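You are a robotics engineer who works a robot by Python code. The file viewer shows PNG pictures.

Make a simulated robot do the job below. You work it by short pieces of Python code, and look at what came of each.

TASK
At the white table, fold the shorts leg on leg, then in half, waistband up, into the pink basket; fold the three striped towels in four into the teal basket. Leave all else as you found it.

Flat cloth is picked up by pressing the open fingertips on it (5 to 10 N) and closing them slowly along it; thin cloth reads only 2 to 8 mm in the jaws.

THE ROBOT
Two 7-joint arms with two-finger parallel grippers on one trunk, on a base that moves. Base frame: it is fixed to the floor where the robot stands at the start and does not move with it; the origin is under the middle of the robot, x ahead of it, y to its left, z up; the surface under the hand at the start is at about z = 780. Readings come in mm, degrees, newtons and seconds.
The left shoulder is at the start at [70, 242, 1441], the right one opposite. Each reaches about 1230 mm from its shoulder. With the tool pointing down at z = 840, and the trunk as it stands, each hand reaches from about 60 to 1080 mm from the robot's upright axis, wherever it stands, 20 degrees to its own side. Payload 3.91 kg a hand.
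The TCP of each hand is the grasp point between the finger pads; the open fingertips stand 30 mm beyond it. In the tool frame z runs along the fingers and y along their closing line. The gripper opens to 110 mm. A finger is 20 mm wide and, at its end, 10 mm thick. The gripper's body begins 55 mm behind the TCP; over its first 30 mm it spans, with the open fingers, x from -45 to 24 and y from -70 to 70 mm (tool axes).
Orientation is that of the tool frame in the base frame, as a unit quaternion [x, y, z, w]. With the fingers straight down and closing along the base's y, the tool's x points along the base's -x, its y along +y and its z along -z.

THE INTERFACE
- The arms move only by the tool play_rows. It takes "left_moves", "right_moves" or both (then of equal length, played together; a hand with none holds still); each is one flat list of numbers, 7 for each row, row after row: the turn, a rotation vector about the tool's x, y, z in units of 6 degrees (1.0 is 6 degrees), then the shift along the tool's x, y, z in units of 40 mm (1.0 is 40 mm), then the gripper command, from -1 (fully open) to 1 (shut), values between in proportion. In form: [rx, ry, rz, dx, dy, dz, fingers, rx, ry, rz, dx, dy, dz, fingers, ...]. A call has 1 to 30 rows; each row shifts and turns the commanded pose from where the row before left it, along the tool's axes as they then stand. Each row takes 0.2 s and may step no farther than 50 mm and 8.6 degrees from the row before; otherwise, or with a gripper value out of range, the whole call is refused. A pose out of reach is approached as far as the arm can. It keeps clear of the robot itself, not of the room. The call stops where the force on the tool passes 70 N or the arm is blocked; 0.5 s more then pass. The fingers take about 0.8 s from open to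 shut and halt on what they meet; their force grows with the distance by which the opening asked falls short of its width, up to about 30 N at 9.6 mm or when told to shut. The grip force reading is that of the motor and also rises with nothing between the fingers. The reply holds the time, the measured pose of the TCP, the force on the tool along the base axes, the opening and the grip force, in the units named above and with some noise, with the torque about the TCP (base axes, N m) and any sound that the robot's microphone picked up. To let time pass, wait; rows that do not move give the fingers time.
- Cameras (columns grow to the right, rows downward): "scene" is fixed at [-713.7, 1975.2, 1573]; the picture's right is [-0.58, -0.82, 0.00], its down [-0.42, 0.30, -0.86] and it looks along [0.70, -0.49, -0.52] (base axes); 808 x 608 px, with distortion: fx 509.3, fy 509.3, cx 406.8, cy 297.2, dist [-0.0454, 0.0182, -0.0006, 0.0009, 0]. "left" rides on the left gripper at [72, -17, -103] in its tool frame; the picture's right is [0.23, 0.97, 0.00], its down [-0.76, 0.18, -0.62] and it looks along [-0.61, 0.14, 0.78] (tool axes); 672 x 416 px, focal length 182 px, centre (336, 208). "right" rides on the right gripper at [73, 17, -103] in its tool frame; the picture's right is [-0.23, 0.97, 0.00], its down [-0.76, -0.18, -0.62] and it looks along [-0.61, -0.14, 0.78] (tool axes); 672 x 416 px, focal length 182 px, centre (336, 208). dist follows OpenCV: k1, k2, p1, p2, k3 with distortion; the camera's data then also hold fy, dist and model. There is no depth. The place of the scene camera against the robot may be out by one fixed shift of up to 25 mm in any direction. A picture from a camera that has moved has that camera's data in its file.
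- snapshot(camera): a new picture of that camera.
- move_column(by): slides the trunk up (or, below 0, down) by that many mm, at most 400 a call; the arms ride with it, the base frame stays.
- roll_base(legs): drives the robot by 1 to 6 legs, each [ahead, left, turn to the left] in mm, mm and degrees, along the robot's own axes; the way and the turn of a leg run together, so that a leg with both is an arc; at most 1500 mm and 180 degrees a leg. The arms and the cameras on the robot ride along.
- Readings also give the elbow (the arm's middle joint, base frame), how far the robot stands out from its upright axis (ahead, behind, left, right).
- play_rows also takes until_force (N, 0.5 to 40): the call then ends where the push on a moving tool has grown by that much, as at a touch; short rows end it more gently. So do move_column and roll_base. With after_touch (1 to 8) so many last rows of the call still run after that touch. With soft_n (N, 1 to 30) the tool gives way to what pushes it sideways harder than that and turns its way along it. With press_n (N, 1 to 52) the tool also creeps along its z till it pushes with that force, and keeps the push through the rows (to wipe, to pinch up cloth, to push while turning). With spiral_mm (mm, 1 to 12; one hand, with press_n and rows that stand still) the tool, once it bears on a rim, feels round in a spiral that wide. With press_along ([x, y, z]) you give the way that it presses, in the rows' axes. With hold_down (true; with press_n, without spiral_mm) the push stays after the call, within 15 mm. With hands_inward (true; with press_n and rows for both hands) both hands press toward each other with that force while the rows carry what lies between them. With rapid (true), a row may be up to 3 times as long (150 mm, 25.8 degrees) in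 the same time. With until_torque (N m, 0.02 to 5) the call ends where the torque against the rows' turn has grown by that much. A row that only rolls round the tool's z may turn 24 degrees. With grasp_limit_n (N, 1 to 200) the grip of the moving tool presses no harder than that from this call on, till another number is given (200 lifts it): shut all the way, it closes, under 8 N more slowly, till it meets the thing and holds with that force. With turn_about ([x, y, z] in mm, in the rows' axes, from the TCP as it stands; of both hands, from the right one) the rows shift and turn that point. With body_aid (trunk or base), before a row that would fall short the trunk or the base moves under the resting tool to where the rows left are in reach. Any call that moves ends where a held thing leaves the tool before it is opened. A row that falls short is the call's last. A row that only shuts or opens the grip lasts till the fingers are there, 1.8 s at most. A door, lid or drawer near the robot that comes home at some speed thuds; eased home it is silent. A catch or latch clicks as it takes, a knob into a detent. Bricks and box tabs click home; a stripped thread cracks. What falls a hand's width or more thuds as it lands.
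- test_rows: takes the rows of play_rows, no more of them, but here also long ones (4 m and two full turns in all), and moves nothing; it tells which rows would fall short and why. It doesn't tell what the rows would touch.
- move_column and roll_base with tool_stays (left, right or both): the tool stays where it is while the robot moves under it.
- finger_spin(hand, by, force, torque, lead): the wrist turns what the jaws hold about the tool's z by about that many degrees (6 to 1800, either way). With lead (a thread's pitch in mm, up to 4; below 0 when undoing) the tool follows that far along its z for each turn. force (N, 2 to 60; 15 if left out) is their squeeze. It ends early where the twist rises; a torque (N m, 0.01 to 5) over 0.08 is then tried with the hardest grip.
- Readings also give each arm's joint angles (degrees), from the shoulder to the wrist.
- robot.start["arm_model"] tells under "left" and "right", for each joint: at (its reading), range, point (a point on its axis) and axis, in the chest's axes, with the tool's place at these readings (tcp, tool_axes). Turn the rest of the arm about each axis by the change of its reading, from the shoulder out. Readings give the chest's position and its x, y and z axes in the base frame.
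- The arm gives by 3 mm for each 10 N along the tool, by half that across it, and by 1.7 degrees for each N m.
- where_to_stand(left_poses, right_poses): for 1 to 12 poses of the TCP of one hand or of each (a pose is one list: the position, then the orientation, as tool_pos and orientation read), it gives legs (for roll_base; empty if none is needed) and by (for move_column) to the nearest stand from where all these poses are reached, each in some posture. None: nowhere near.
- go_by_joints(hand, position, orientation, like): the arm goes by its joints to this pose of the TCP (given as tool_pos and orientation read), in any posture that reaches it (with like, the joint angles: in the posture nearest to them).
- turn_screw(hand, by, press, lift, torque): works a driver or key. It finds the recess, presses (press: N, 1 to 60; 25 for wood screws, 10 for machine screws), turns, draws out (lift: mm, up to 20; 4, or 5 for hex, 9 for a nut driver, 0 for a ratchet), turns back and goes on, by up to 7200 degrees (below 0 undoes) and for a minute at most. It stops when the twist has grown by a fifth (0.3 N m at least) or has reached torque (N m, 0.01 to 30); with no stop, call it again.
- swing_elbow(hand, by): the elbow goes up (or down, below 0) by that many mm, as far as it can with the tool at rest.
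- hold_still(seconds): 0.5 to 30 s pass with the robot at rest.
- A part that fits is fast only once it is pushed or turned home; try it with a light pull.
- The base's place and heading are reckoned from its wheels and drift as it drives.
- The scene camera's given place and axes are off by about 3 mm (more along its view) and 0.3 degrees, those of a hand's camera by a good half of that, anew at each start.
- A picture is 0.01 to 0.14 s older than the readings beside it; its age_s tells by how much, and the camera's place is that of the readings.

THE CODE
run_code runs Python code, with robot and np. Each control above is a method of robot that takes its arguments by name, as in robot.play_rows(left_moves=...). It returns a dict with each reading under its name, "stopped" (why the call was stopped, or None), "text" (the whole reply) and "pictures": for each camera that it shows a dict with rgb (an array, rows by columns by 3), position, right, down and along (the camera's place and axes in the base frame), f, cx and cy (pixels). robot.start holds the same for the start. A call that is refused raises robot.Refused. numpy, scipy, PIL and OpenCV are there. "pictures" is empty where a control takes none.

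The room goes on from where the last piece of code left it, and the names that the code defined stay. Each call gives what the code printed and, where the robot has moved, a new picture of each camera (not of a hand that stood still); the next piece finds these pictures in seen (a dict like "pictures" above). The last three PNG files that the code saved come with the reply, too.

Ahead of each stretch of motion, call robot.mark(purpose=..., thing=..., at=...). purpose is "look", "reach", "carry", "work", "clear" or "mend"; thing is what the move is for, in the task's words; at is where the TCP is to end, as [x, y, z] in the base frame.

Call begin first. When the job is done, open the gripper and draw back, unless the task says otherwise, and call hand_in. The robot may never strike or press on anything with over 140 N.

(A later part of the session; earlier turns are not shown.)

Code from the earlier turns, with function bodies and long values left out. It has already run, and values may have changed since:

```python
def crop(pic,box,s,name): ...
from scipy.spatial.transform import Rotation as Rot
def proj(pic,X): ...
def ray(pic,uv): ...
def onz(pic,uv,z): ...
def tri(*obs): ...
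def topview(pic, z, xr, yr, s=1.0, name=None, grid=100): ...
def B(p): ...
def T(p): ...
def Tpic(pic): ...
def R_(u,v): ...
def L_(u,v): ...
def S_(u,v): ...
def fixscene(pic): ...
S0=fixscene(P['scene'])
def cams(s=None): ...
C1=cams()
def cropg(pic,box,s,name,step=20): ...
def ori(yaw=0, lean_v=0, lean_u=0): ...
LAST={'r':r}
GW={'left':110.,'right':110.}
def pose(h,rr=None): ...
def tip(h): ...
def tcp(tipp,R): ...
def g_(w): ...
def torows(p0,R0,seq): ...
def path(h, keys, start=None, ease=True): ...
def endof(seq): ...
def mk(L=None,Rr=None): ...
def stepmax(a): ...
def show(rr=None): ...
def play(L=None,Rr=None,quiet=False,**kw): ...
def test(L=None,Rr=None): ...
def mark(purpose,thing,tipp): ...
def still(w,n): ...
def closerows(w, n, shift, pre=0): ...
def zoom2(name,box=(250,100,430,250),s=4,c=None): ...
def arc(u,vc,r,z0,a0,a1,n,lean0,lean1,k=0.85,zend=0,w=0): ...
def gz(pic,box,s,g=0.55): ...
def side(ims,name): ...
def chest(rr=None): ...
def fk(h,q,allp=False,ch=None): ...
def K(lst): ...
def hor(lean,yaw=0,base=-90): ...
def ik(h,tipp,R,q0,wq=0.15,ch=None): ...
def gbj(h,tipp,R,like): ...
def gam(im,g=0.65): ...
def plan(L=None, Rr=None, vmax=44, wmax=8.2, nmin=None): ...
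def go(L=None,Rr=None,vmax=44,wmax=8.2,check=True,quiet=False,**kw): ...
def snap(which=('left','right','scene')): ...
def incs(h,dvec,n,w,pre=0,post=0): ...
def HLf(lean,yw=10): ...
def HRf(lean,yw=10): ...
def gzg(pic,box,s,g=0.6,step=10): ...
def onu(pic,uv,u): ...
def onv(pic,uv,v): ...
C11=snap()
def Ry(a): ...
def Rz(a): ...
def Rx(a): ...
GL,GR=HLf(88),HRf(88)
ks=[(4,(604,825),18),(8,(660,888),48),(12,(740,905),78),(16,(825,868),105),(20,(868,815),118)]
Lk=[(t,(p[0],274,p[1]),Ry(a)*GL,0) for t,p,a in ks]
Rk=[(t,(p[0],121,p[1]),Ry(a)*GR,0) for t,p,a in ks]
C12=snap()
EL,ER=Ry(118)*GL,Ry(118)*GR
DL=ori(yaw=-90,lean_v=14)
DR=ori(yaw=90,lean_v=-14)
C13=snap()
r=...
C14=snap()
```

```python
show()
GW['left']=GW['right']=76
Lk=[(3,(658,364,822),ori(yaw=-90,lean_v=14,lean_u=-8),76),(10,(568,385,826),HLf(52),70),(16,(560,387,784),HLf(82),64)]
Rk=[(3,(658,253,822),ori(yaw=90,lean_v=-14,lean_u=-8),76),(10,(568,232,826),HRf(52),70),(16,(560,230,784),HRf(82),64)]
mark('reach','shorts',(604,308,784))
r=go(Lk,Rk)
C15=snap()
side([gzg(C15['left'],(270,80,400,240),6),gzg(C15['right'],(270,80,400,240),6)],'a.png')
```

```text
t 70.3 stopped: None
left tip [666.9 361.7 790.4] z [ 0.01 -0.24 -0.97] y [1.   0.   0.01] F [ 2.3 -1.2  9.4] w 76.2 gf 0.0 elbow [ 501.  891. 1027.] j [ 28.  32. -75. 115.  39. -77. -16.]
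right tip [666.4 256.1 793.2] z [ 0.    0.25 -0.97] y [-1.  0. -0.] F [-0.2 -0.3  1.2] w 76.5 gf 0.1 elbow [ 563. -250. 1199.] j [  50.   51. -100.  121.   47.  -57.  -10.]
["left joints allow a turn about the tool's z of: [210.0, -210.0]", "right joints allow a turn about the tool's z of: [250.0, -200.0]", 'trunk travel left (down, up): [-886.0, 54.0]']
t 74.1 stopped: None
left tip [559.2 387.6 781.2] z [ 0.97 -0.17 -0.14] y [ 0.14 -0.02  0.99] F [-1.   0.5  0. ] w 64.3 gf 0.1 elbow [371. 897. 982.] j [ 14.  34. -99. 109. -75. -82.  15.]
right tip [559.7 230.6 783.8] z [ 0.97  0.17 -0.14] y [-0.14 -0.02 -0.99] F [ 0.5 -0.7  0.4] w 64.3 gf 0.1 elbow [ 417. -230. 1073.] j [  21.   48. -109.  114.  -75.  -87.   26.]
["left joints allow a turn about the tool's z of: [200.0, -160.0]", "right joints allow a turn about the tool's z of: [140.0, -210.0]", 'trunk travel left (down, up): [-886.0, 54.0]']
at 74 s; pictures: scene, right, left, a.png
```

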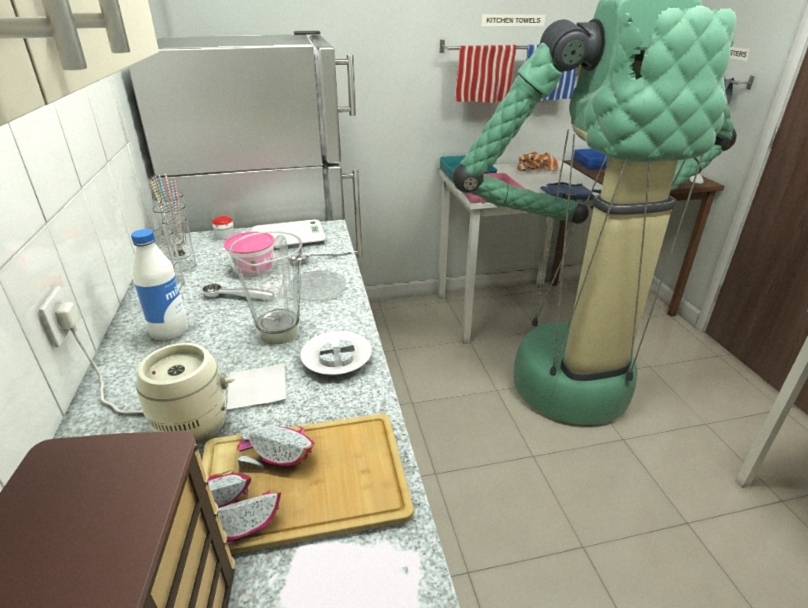

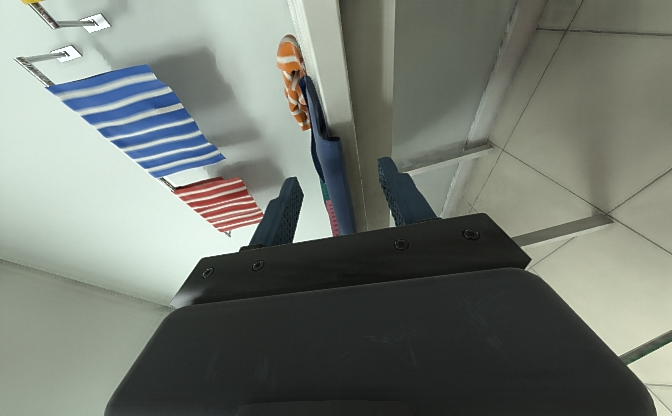

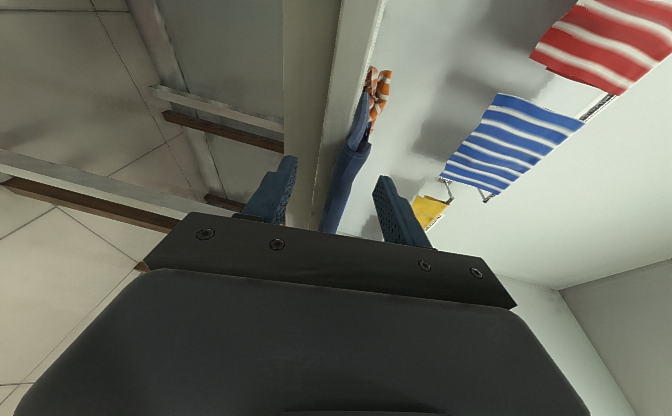

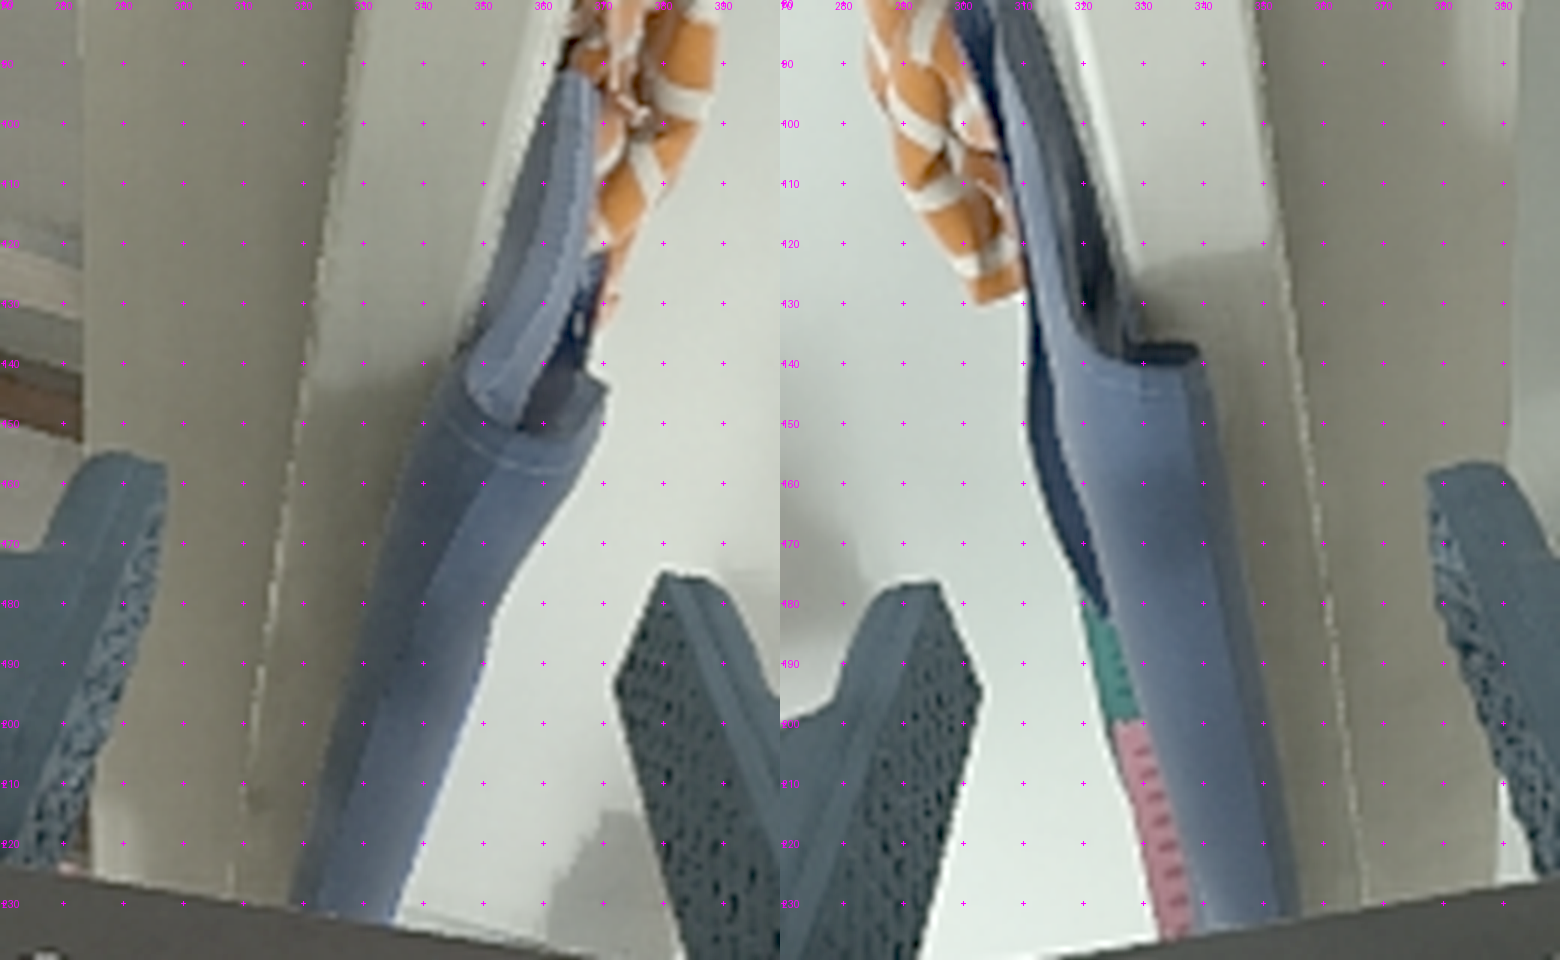

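```python
mark('reach','shorts',(604,308,785))
GL,GR=HLf(82),HRf(82)
r=go([(5,(604,379,784),GL,60),(10,(604,379,786),GL,0),(12,(604,379,786),GL,0)],[(5,(604,238,784),GR,60),(10,(604,238,786),GR,0),(12,(604,238,786),GR,0)])
if 6<r['left_grip_width']<16 and 6<r['right_grip_width']<16:
    ks=[(4,(612,0,840),22),(9,(640,40,945),58),(14,(648,200,1000),80),(20,(648,360,992),88)]
    Lk=[(t,(p[0],379+p[1],p[2]),Ry(a)*GL,0) for t,p,a in ks];Rk=[(t,(p[0],238+p[1],p[2]),Ry(a)*GR,0) for t,p,a in ks]
    mark('carry','shorts',(648,668,992))
    r=go(Lk,Rk)
    C16=snap()
    side([gam(topview(C16['left'],840,(560,900),(480,850),2.0,None,50)),gam(topview(C16['right'],840,(560,900),(480,850),2.0,None,50))],'a.png')
    gz(C16['scene'],(430,100,600,220),7,0.8).save('b.png')
```

```text
t 77.9 stopped: None
left tip [604.  379.  786.1] z [ 0.98 -0.17 -0.13] y [ 0.13 -0.03  0.99] F [-1.   0.1  1.1] w 8.5 gf 30.2 elbow [394. 890. 983.] j [ 16.  32. -97. 109. -72. -80.  14.]
right tip [604.2 238.  786.7] z [ 0.98  0.17 -0.15] y [-0.14 -0.02 -0.99] F [ 0.5 -0.8  0.7] w 10.2 gf 28.5 elbow [ 436. -225. 1075.] j [  24.   47. -108.  114.  -71.  -85.   26.]
["left joints allow a turn about the tool's z of: [210.0, -160.0]", "right joints allow a turn about the tool's z of: [150.0, -210.0]", 'trunk travel left (down, up): [-886.0, 54.0]']
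t 83.1 stopped: None
left tip [649.1 739.7 990.8] z [-0.11 -0.17 -0.98] y [ 0.99 -0.03 -0.11] F [ 0.  -1.4 -1. ] w 7.5 gf 28.2 elbow [ 354. 1149. 1321.] j [ 30.  77. -58. 134.  74. -75. -39.]
right tip [647.  598.2 990.8] z [-0.1   0.17 -0.98] y [-1.   -0.03  0.1 ] F [-0.2  1.3 -0.3] w 8.2 gf 23.0 elbow [ 711.   66. 1123.] j [ 53.  13. -84. 117.  60. -92.   9.]
["left joints allow a turn about the tool's z of: [130.0, -210.0]", "right joints allow a turn about the tool's z of: [180.0, -190.0]", 'trunk travel left (down, up): [-886.0, 54.0]']
at 83 s; pictures: scene, right, left, a.png, b.png
```

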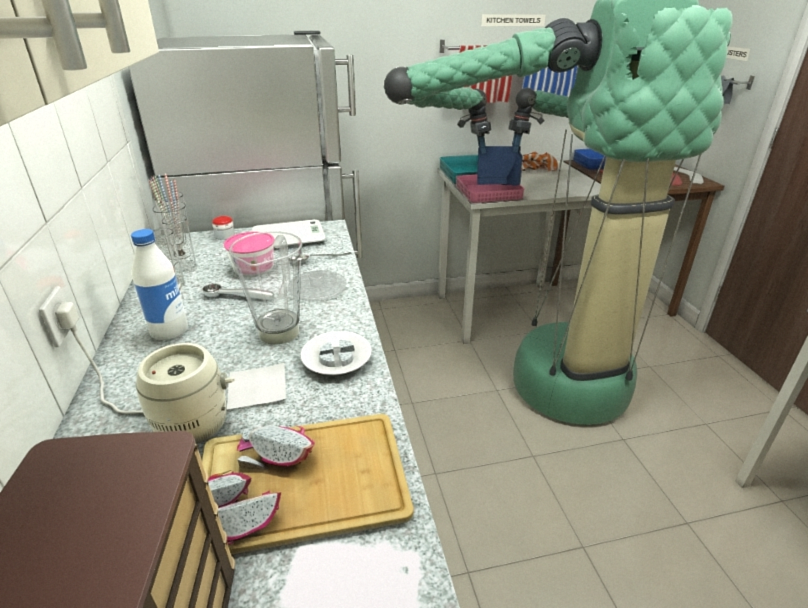

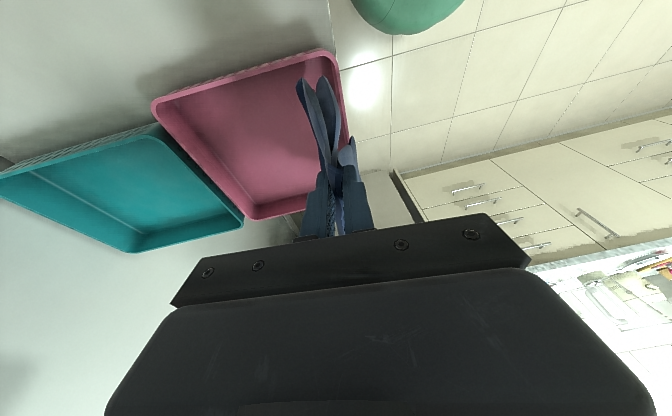

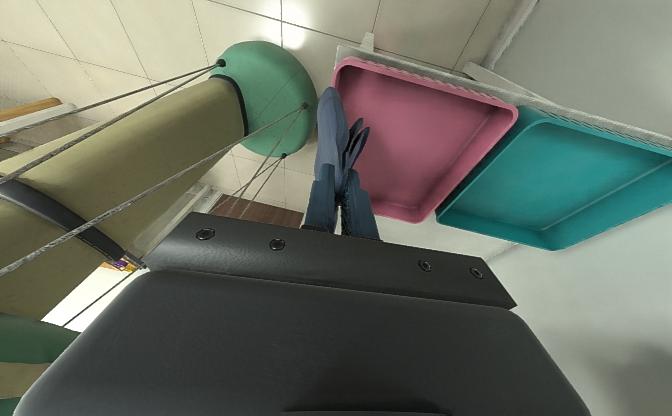

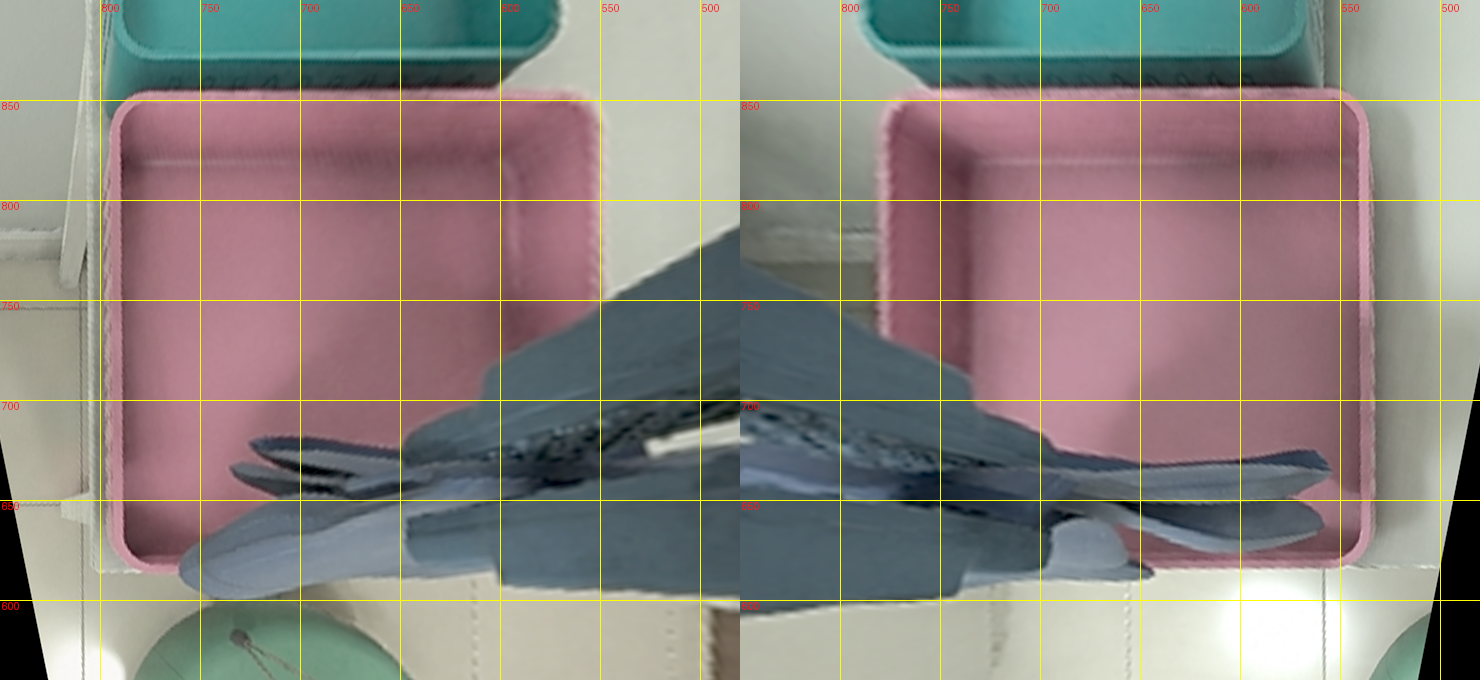

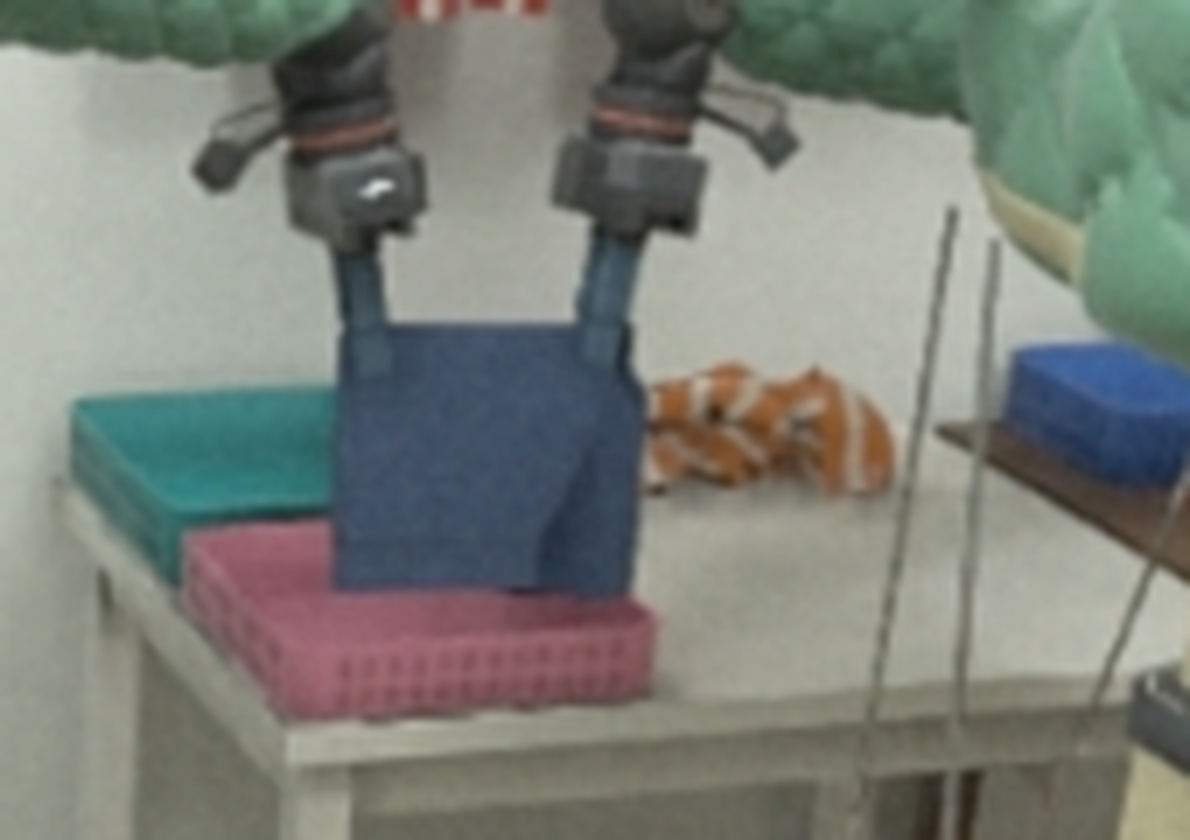

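```python
ks=[(3,(672,975),92),(7,(688,918),100),(11,(735,876),104),(15,(780,828),106),(18,(798,799),106)]
Lk=[(t,(p[0],742,p[1]),Ry(a)*GL,0) for t,p,a in ks];Rk=[(t,(p[0],602,p[1]),Ry(a)*GR,0) for t,p,a in ks]
mark('carry','shorts',(798,672,799))
r=go(Lk,Rk)
C17=snap()
side([gz(C17['left'],(170,20,480,240),3),gz(C17['right'],(200,20,510,240),3)],'a.png')
gz(C17['scene'],(430,100,600,220),7,0.8).save('b.png')
```

```text
t 87.6 stopped: None
left tip [797.8 741.7 799.8] z [-0.4  -0.17 -0.9 ] y [ 0.91 -0.02 -0.4 ] F [-0.8 -1.3  2.2] w 7.5 gf 28.0 elbow [ 483. 1041. 1163.] j [ 36.  53. -63.  94.  80. -87. -55.]
right tip [797.1 600.5 799.5] z [-0.4   0.17 -0.9 ] y [-0.91 -0.02  0.41] F [-0.3  1.2  1.5] w 8.2 gf 22.9 elbow [ 686.  104. 1085.] j [ 48.   9. -81.  79.  75. -82. -22.]
["left joints allow a turn about the tool's z of: [110.0, -230.0]", "right joints allow a turn about the tool's z of: [210.0, -150.0]", 'trunk travel left (down, up): [-886.0, 54.0]']
at 88 s; pictures: scene, right, left, a.png, b.png
```

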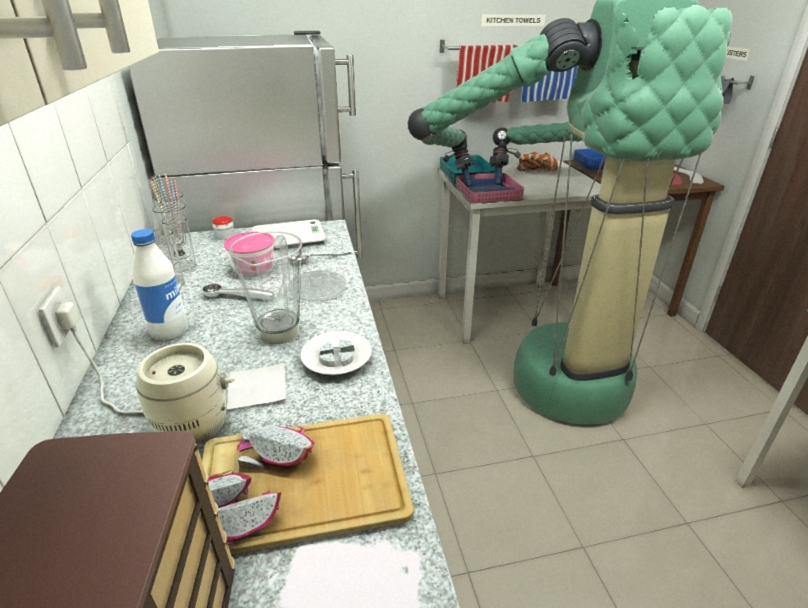

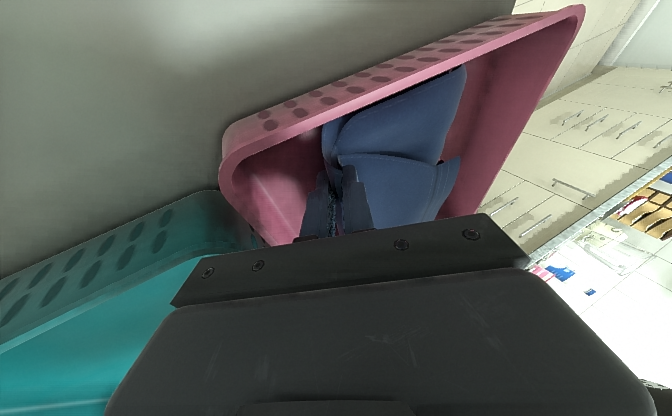

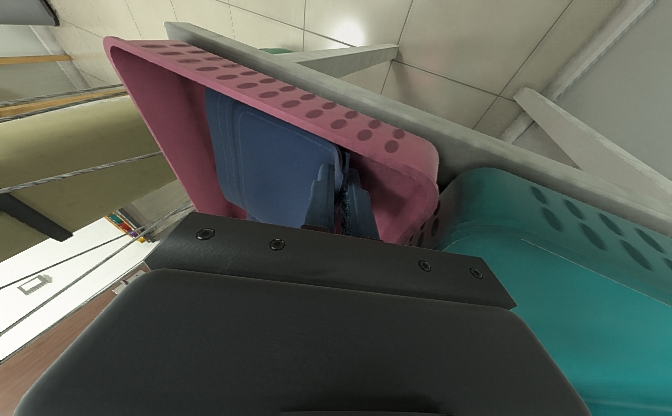

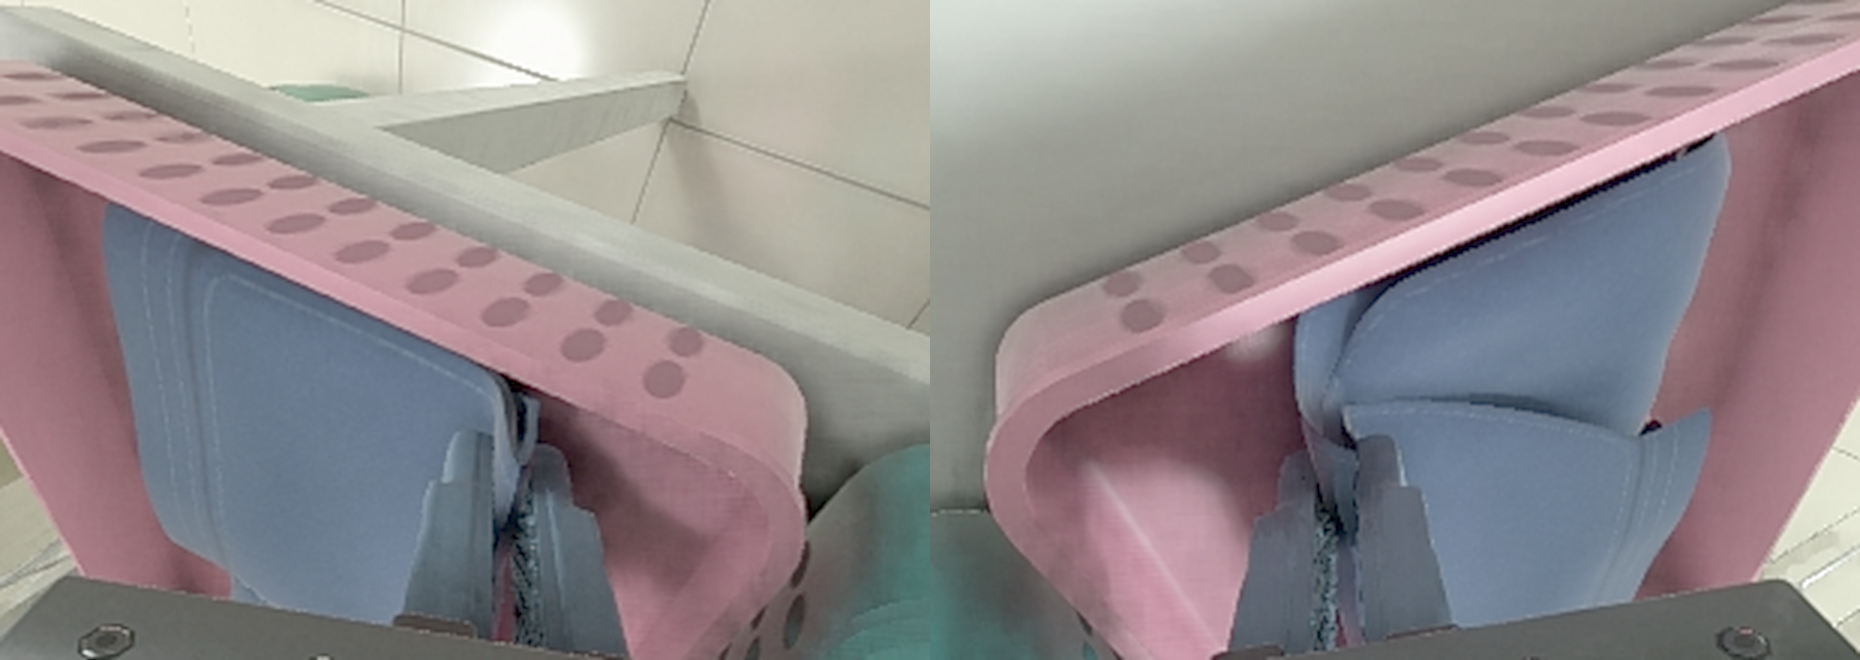

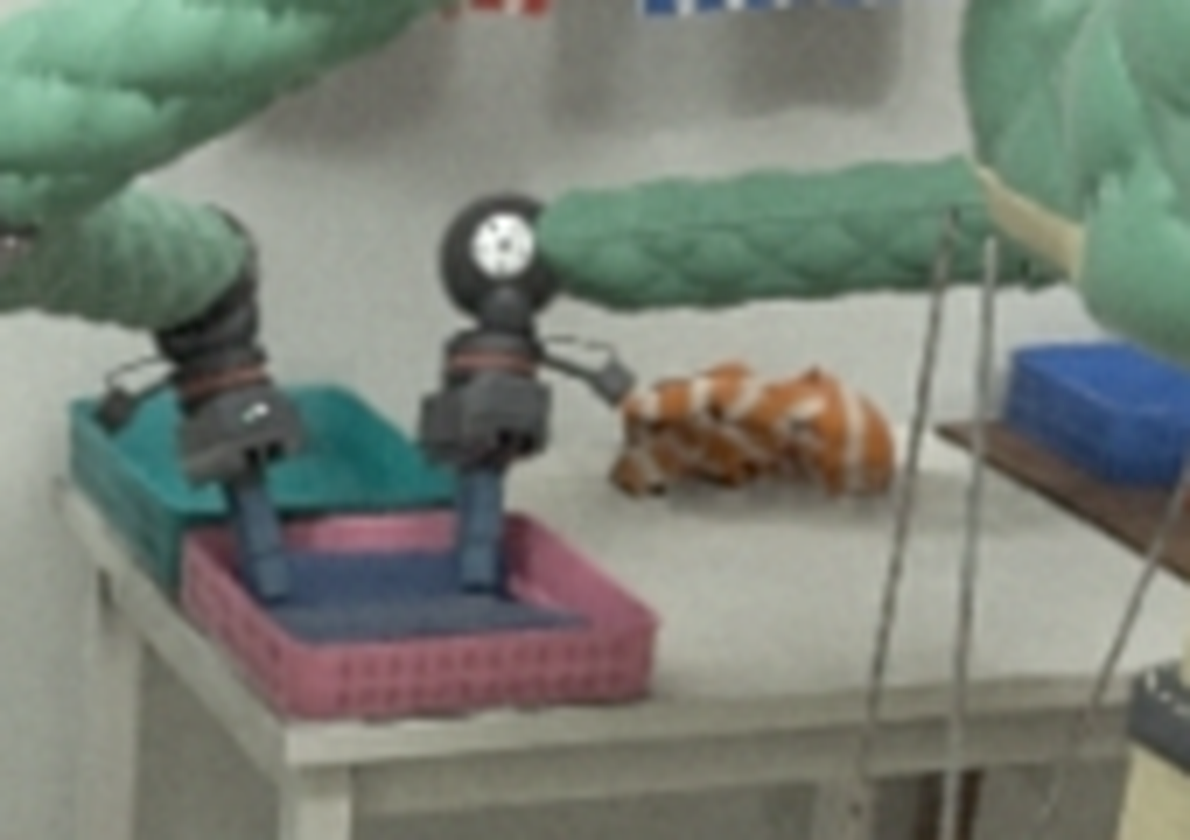

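```python
ks=[(3,(799,804),106,28),(7,(815,835),102,32),(12,(815,925),80,50)]
Lk=[(t,(p[0],741 if t<10 else 735,p[1]),Ry(a)*GL,w) for t,p,a,w in ks];Rk=[(t,(p[0],601 if t<10 else 560,p[1]),Ry(a)*GR,w) for t,p,a,w in ks]
mark('clear','shorts',(815,650,925))
r=go(Lk,Rk)
C18=snap()
side([gam(topview(C18['left'],795,(560,900),(480,850),2.0,None,50)),gam(topview(C18['right'],795,(560,900),(480,850),2.0,None,50))],'a.png')
gz(C18['scene'],(430,100,600,220),7,0.8).save('b.png')
```

```text
t 90.5 stopped: None
left tip [815.  735.2 924.2] z [ 0.03 -0.17 -0.98] y [ 1.   -0.02  0.04] F [ 0.1 -0.1 -0.3] w 49.6 gf 0.2 elbow [ 431. 1100. 1230.] j [ 35.  63. -58. 115.  67. -74. -47.]
right tip [815.4 560.3 924.1] z [ 0.03  0.17 -0.99] y [-1.   -0.03 -0.04] F [-0.7  0.1  0.6] w 50.0 gf 0.0 elbow [ 717.   25. 1145.] j [ 55.  17. -84. 103.  56. -82.  -8.]
["left joints allow a turn about the tool's z of: [120.0, -250.0]", "right joints allow a turn about the tool's z of: [220.0, -180.0]", 'trunk travel left (down, up): [-886.0, 54.0]']
at 90 s; pictures: scene, right, left, a.png, b.png
```

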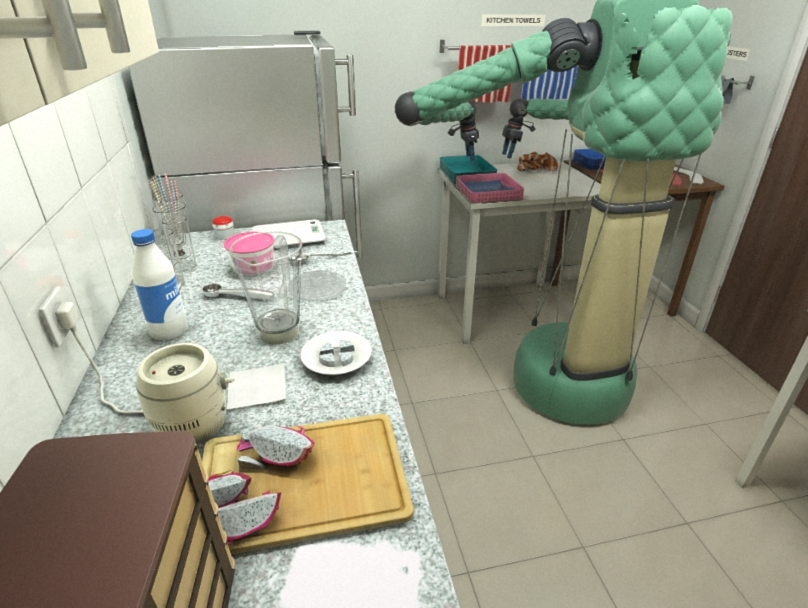

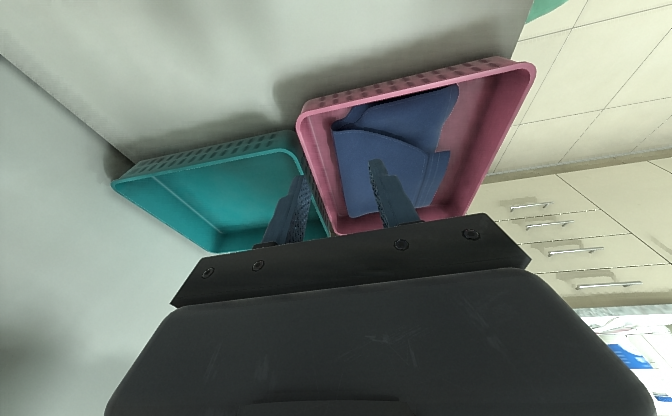

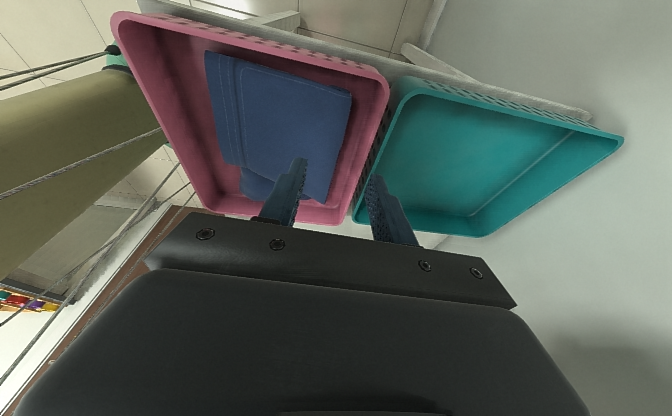

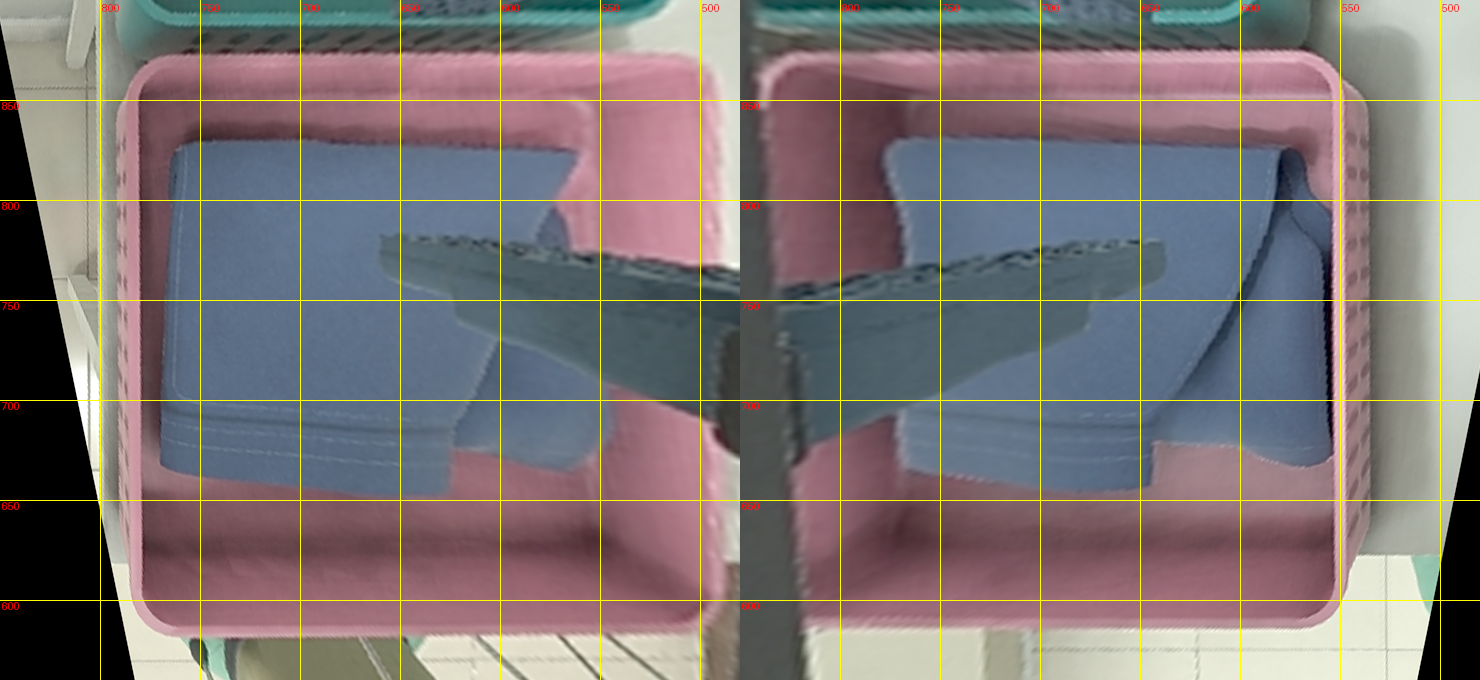

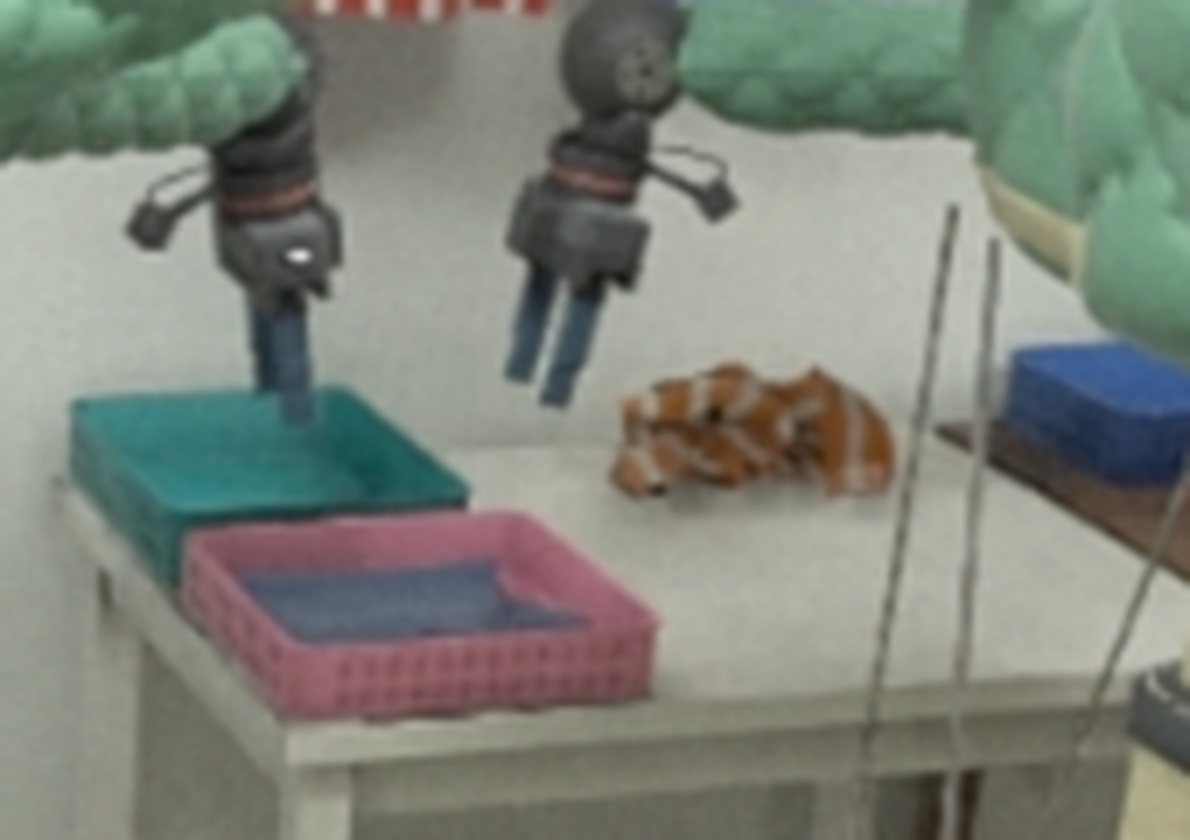

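```python
side([gzg(C15['right'],(30,50,280,250),4,0.9,20),gzg(C15['left'],(430,0,672,210),4,0.9,20)],'a.png')
gzg(C1['right'],(350,85,672,245),5,0.9,20).save('b.png')
side([gzg(C1['left'],(90,150,400,250),4,0.9,20),gzg(C11['right'],(100,90,300,250),4,0.9,20)],'c.png')
```

```text
at 90 s; pictures: a.png, b.png
```

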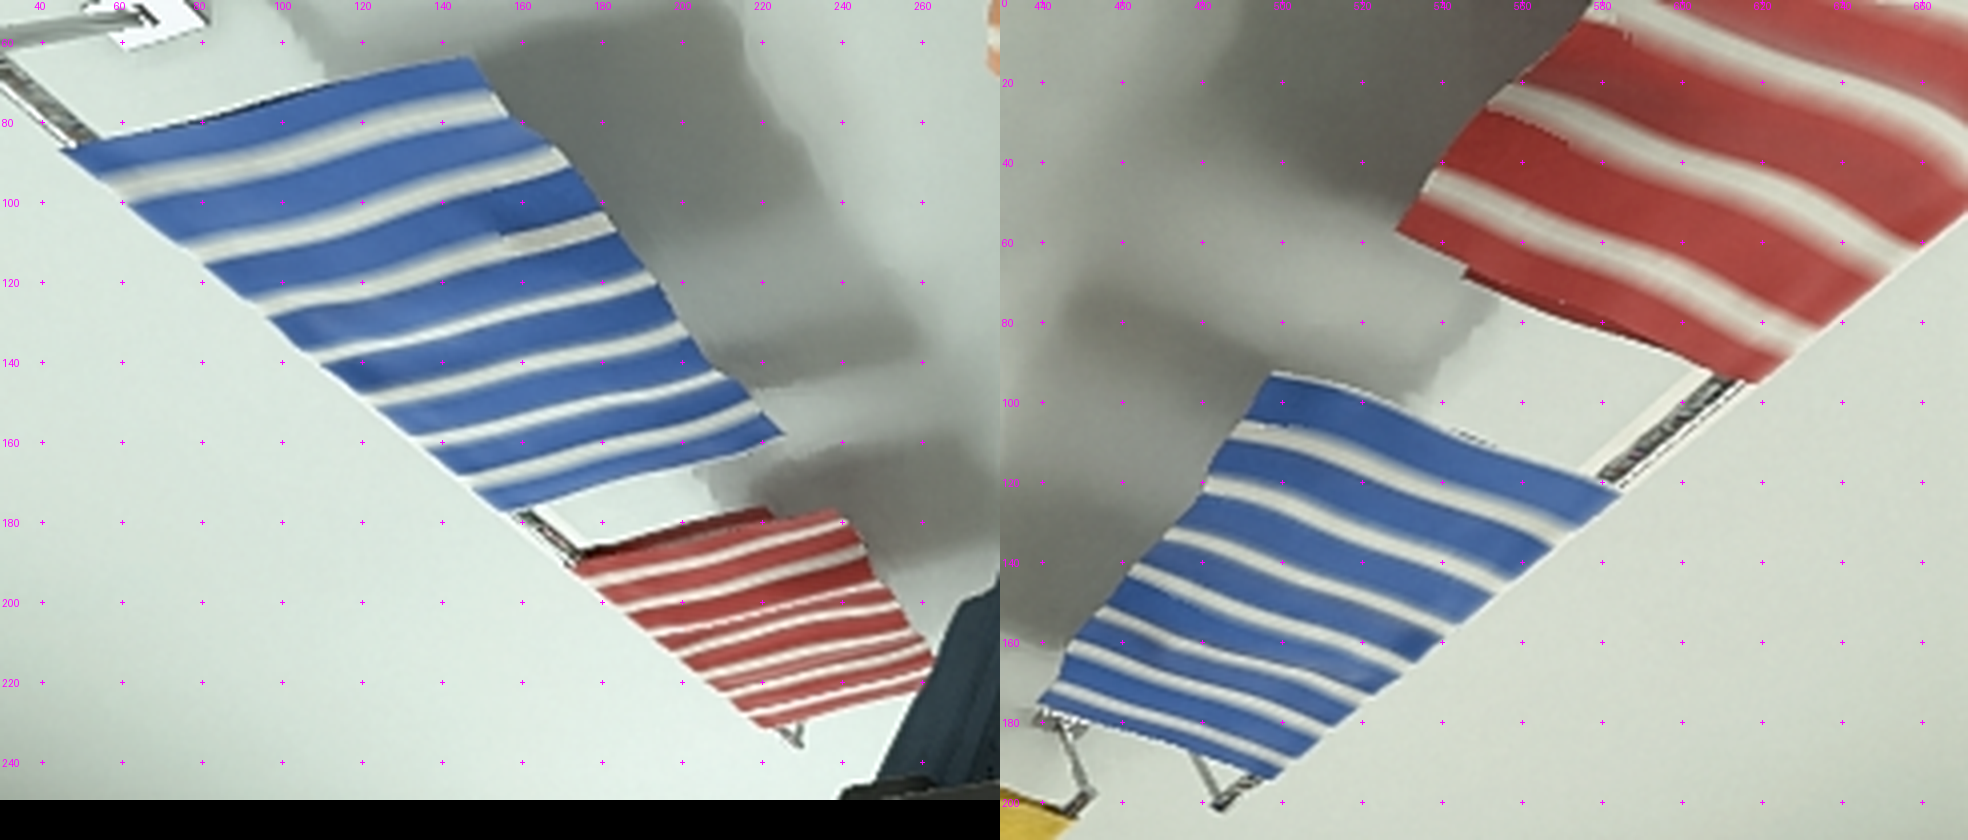

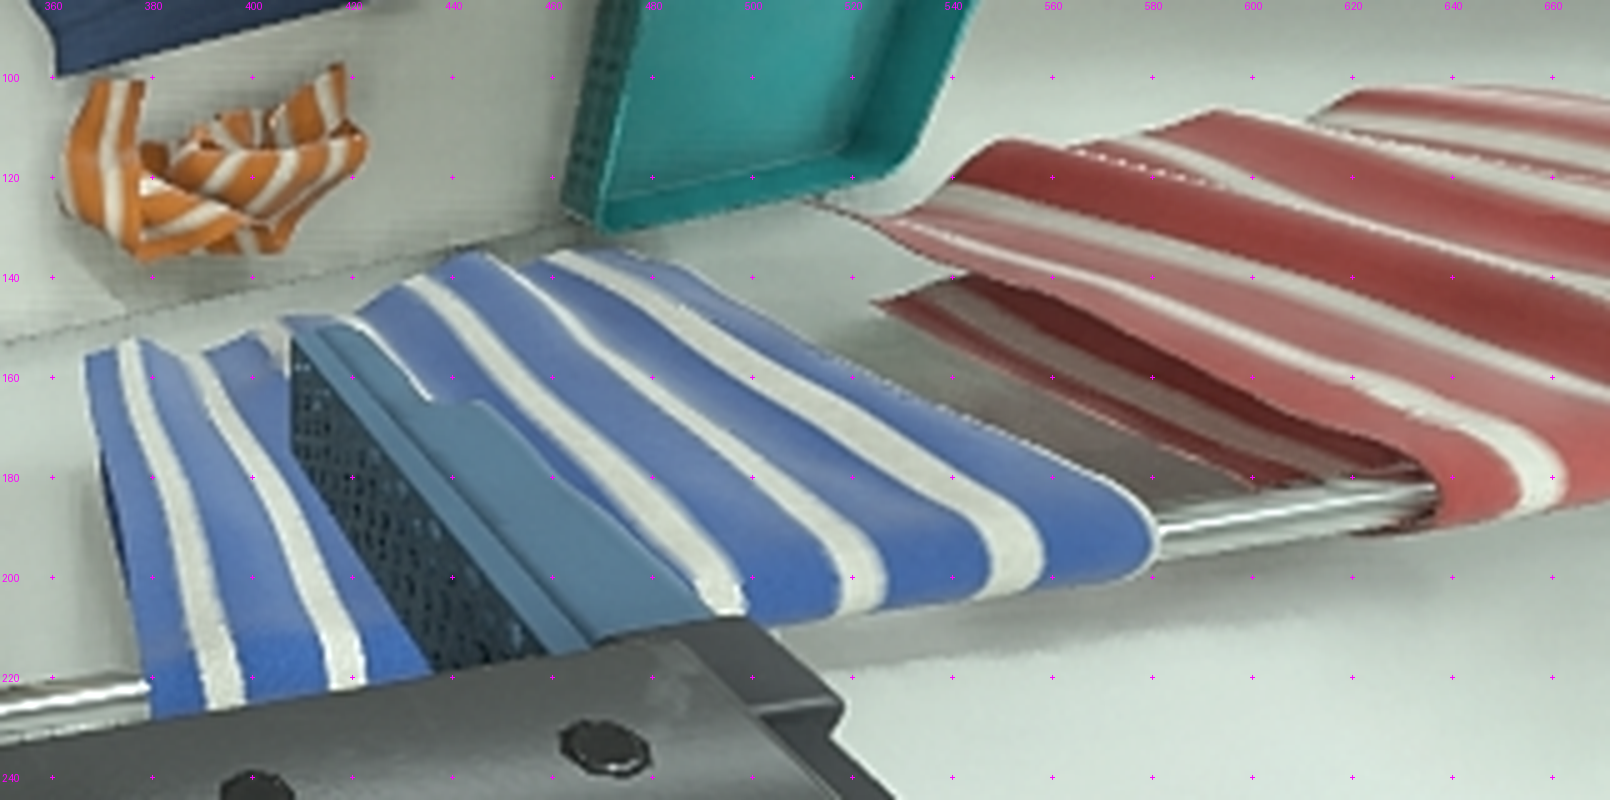

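```python
S1=dict(S0);S1['position']=S0['position']+np.array([-5,-9,0])
A,Bq,Cq,Dq=C15['right'],C15['left'],C1['right'],C1['left']
def pr(n,*o):
    X_,e=tri(*o);print(n,X_.round(1),np.abs(e).max());return X_
pr('blue BR',(A,(147,63.5)),(Bq,(439,175.5)),(Cq,(366.7,155.5)),(Dq,(130.5,167)))
pr('blue BL',(A,(225,158)),(Bq,(497,92.5)),(S1,S_(553,433)))
pr('blue TR',(A,(44,87)),(Bq,(498,194)),(S1,S_(912,90)))
pr('blue TL',(A,(156,177.5)),(Bq,(584,122)),(Cq,(581,193)))
pr('red BR',(A,(238,176.5)),(Bq,(528.5,57)),(Cq,(512,125)),(Dq,(283,194.5)))
pr('red back BR',(A,(221,176)),(Bq,(545,69)),(Cq,(524,145)))
pr('red TR',(A,(172,192)),(Bq,(618,95)),(Cq,(637,185)))
pr('red TL',(A,(220,231)),(S1,S_(183,95)))
pr('red BL',(Dq,(375,216)),(S1,S_(160,431)))
pr('red BL2',(Dq,(375,216)),(C11['right'],(289,230)))
gzg(C1['left'],(250,170,400,250),8,0.9,10).save('a.png')
gzg(C11['right'],(190,170,310,250),8,0.9,10).save('b.png')
```

```text
blue BR [1041.3  144.1 1134.4] 1.1
blue BL [1046.2  408.4 1123.4] 2.7
blue TR [1045.6  130.2 1379.1] 1.7
blue TL [1050.9  407.1 1378.7] 0.7
red BR [1040.8  487.  1126.6] 1.7
red back BR [1065.   477.5 1193.4] 0.7
red TR [1049.8  473.4 1379.9] 4.1
red TL [1046.2  739.4 1382. ] 0.3
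red BL [1042.2  743.7 1136.5] 0.8
red BL2 [1043.4  740.2 1134.9] 0.8
at 90 s; pictures: a.png, b.png
```

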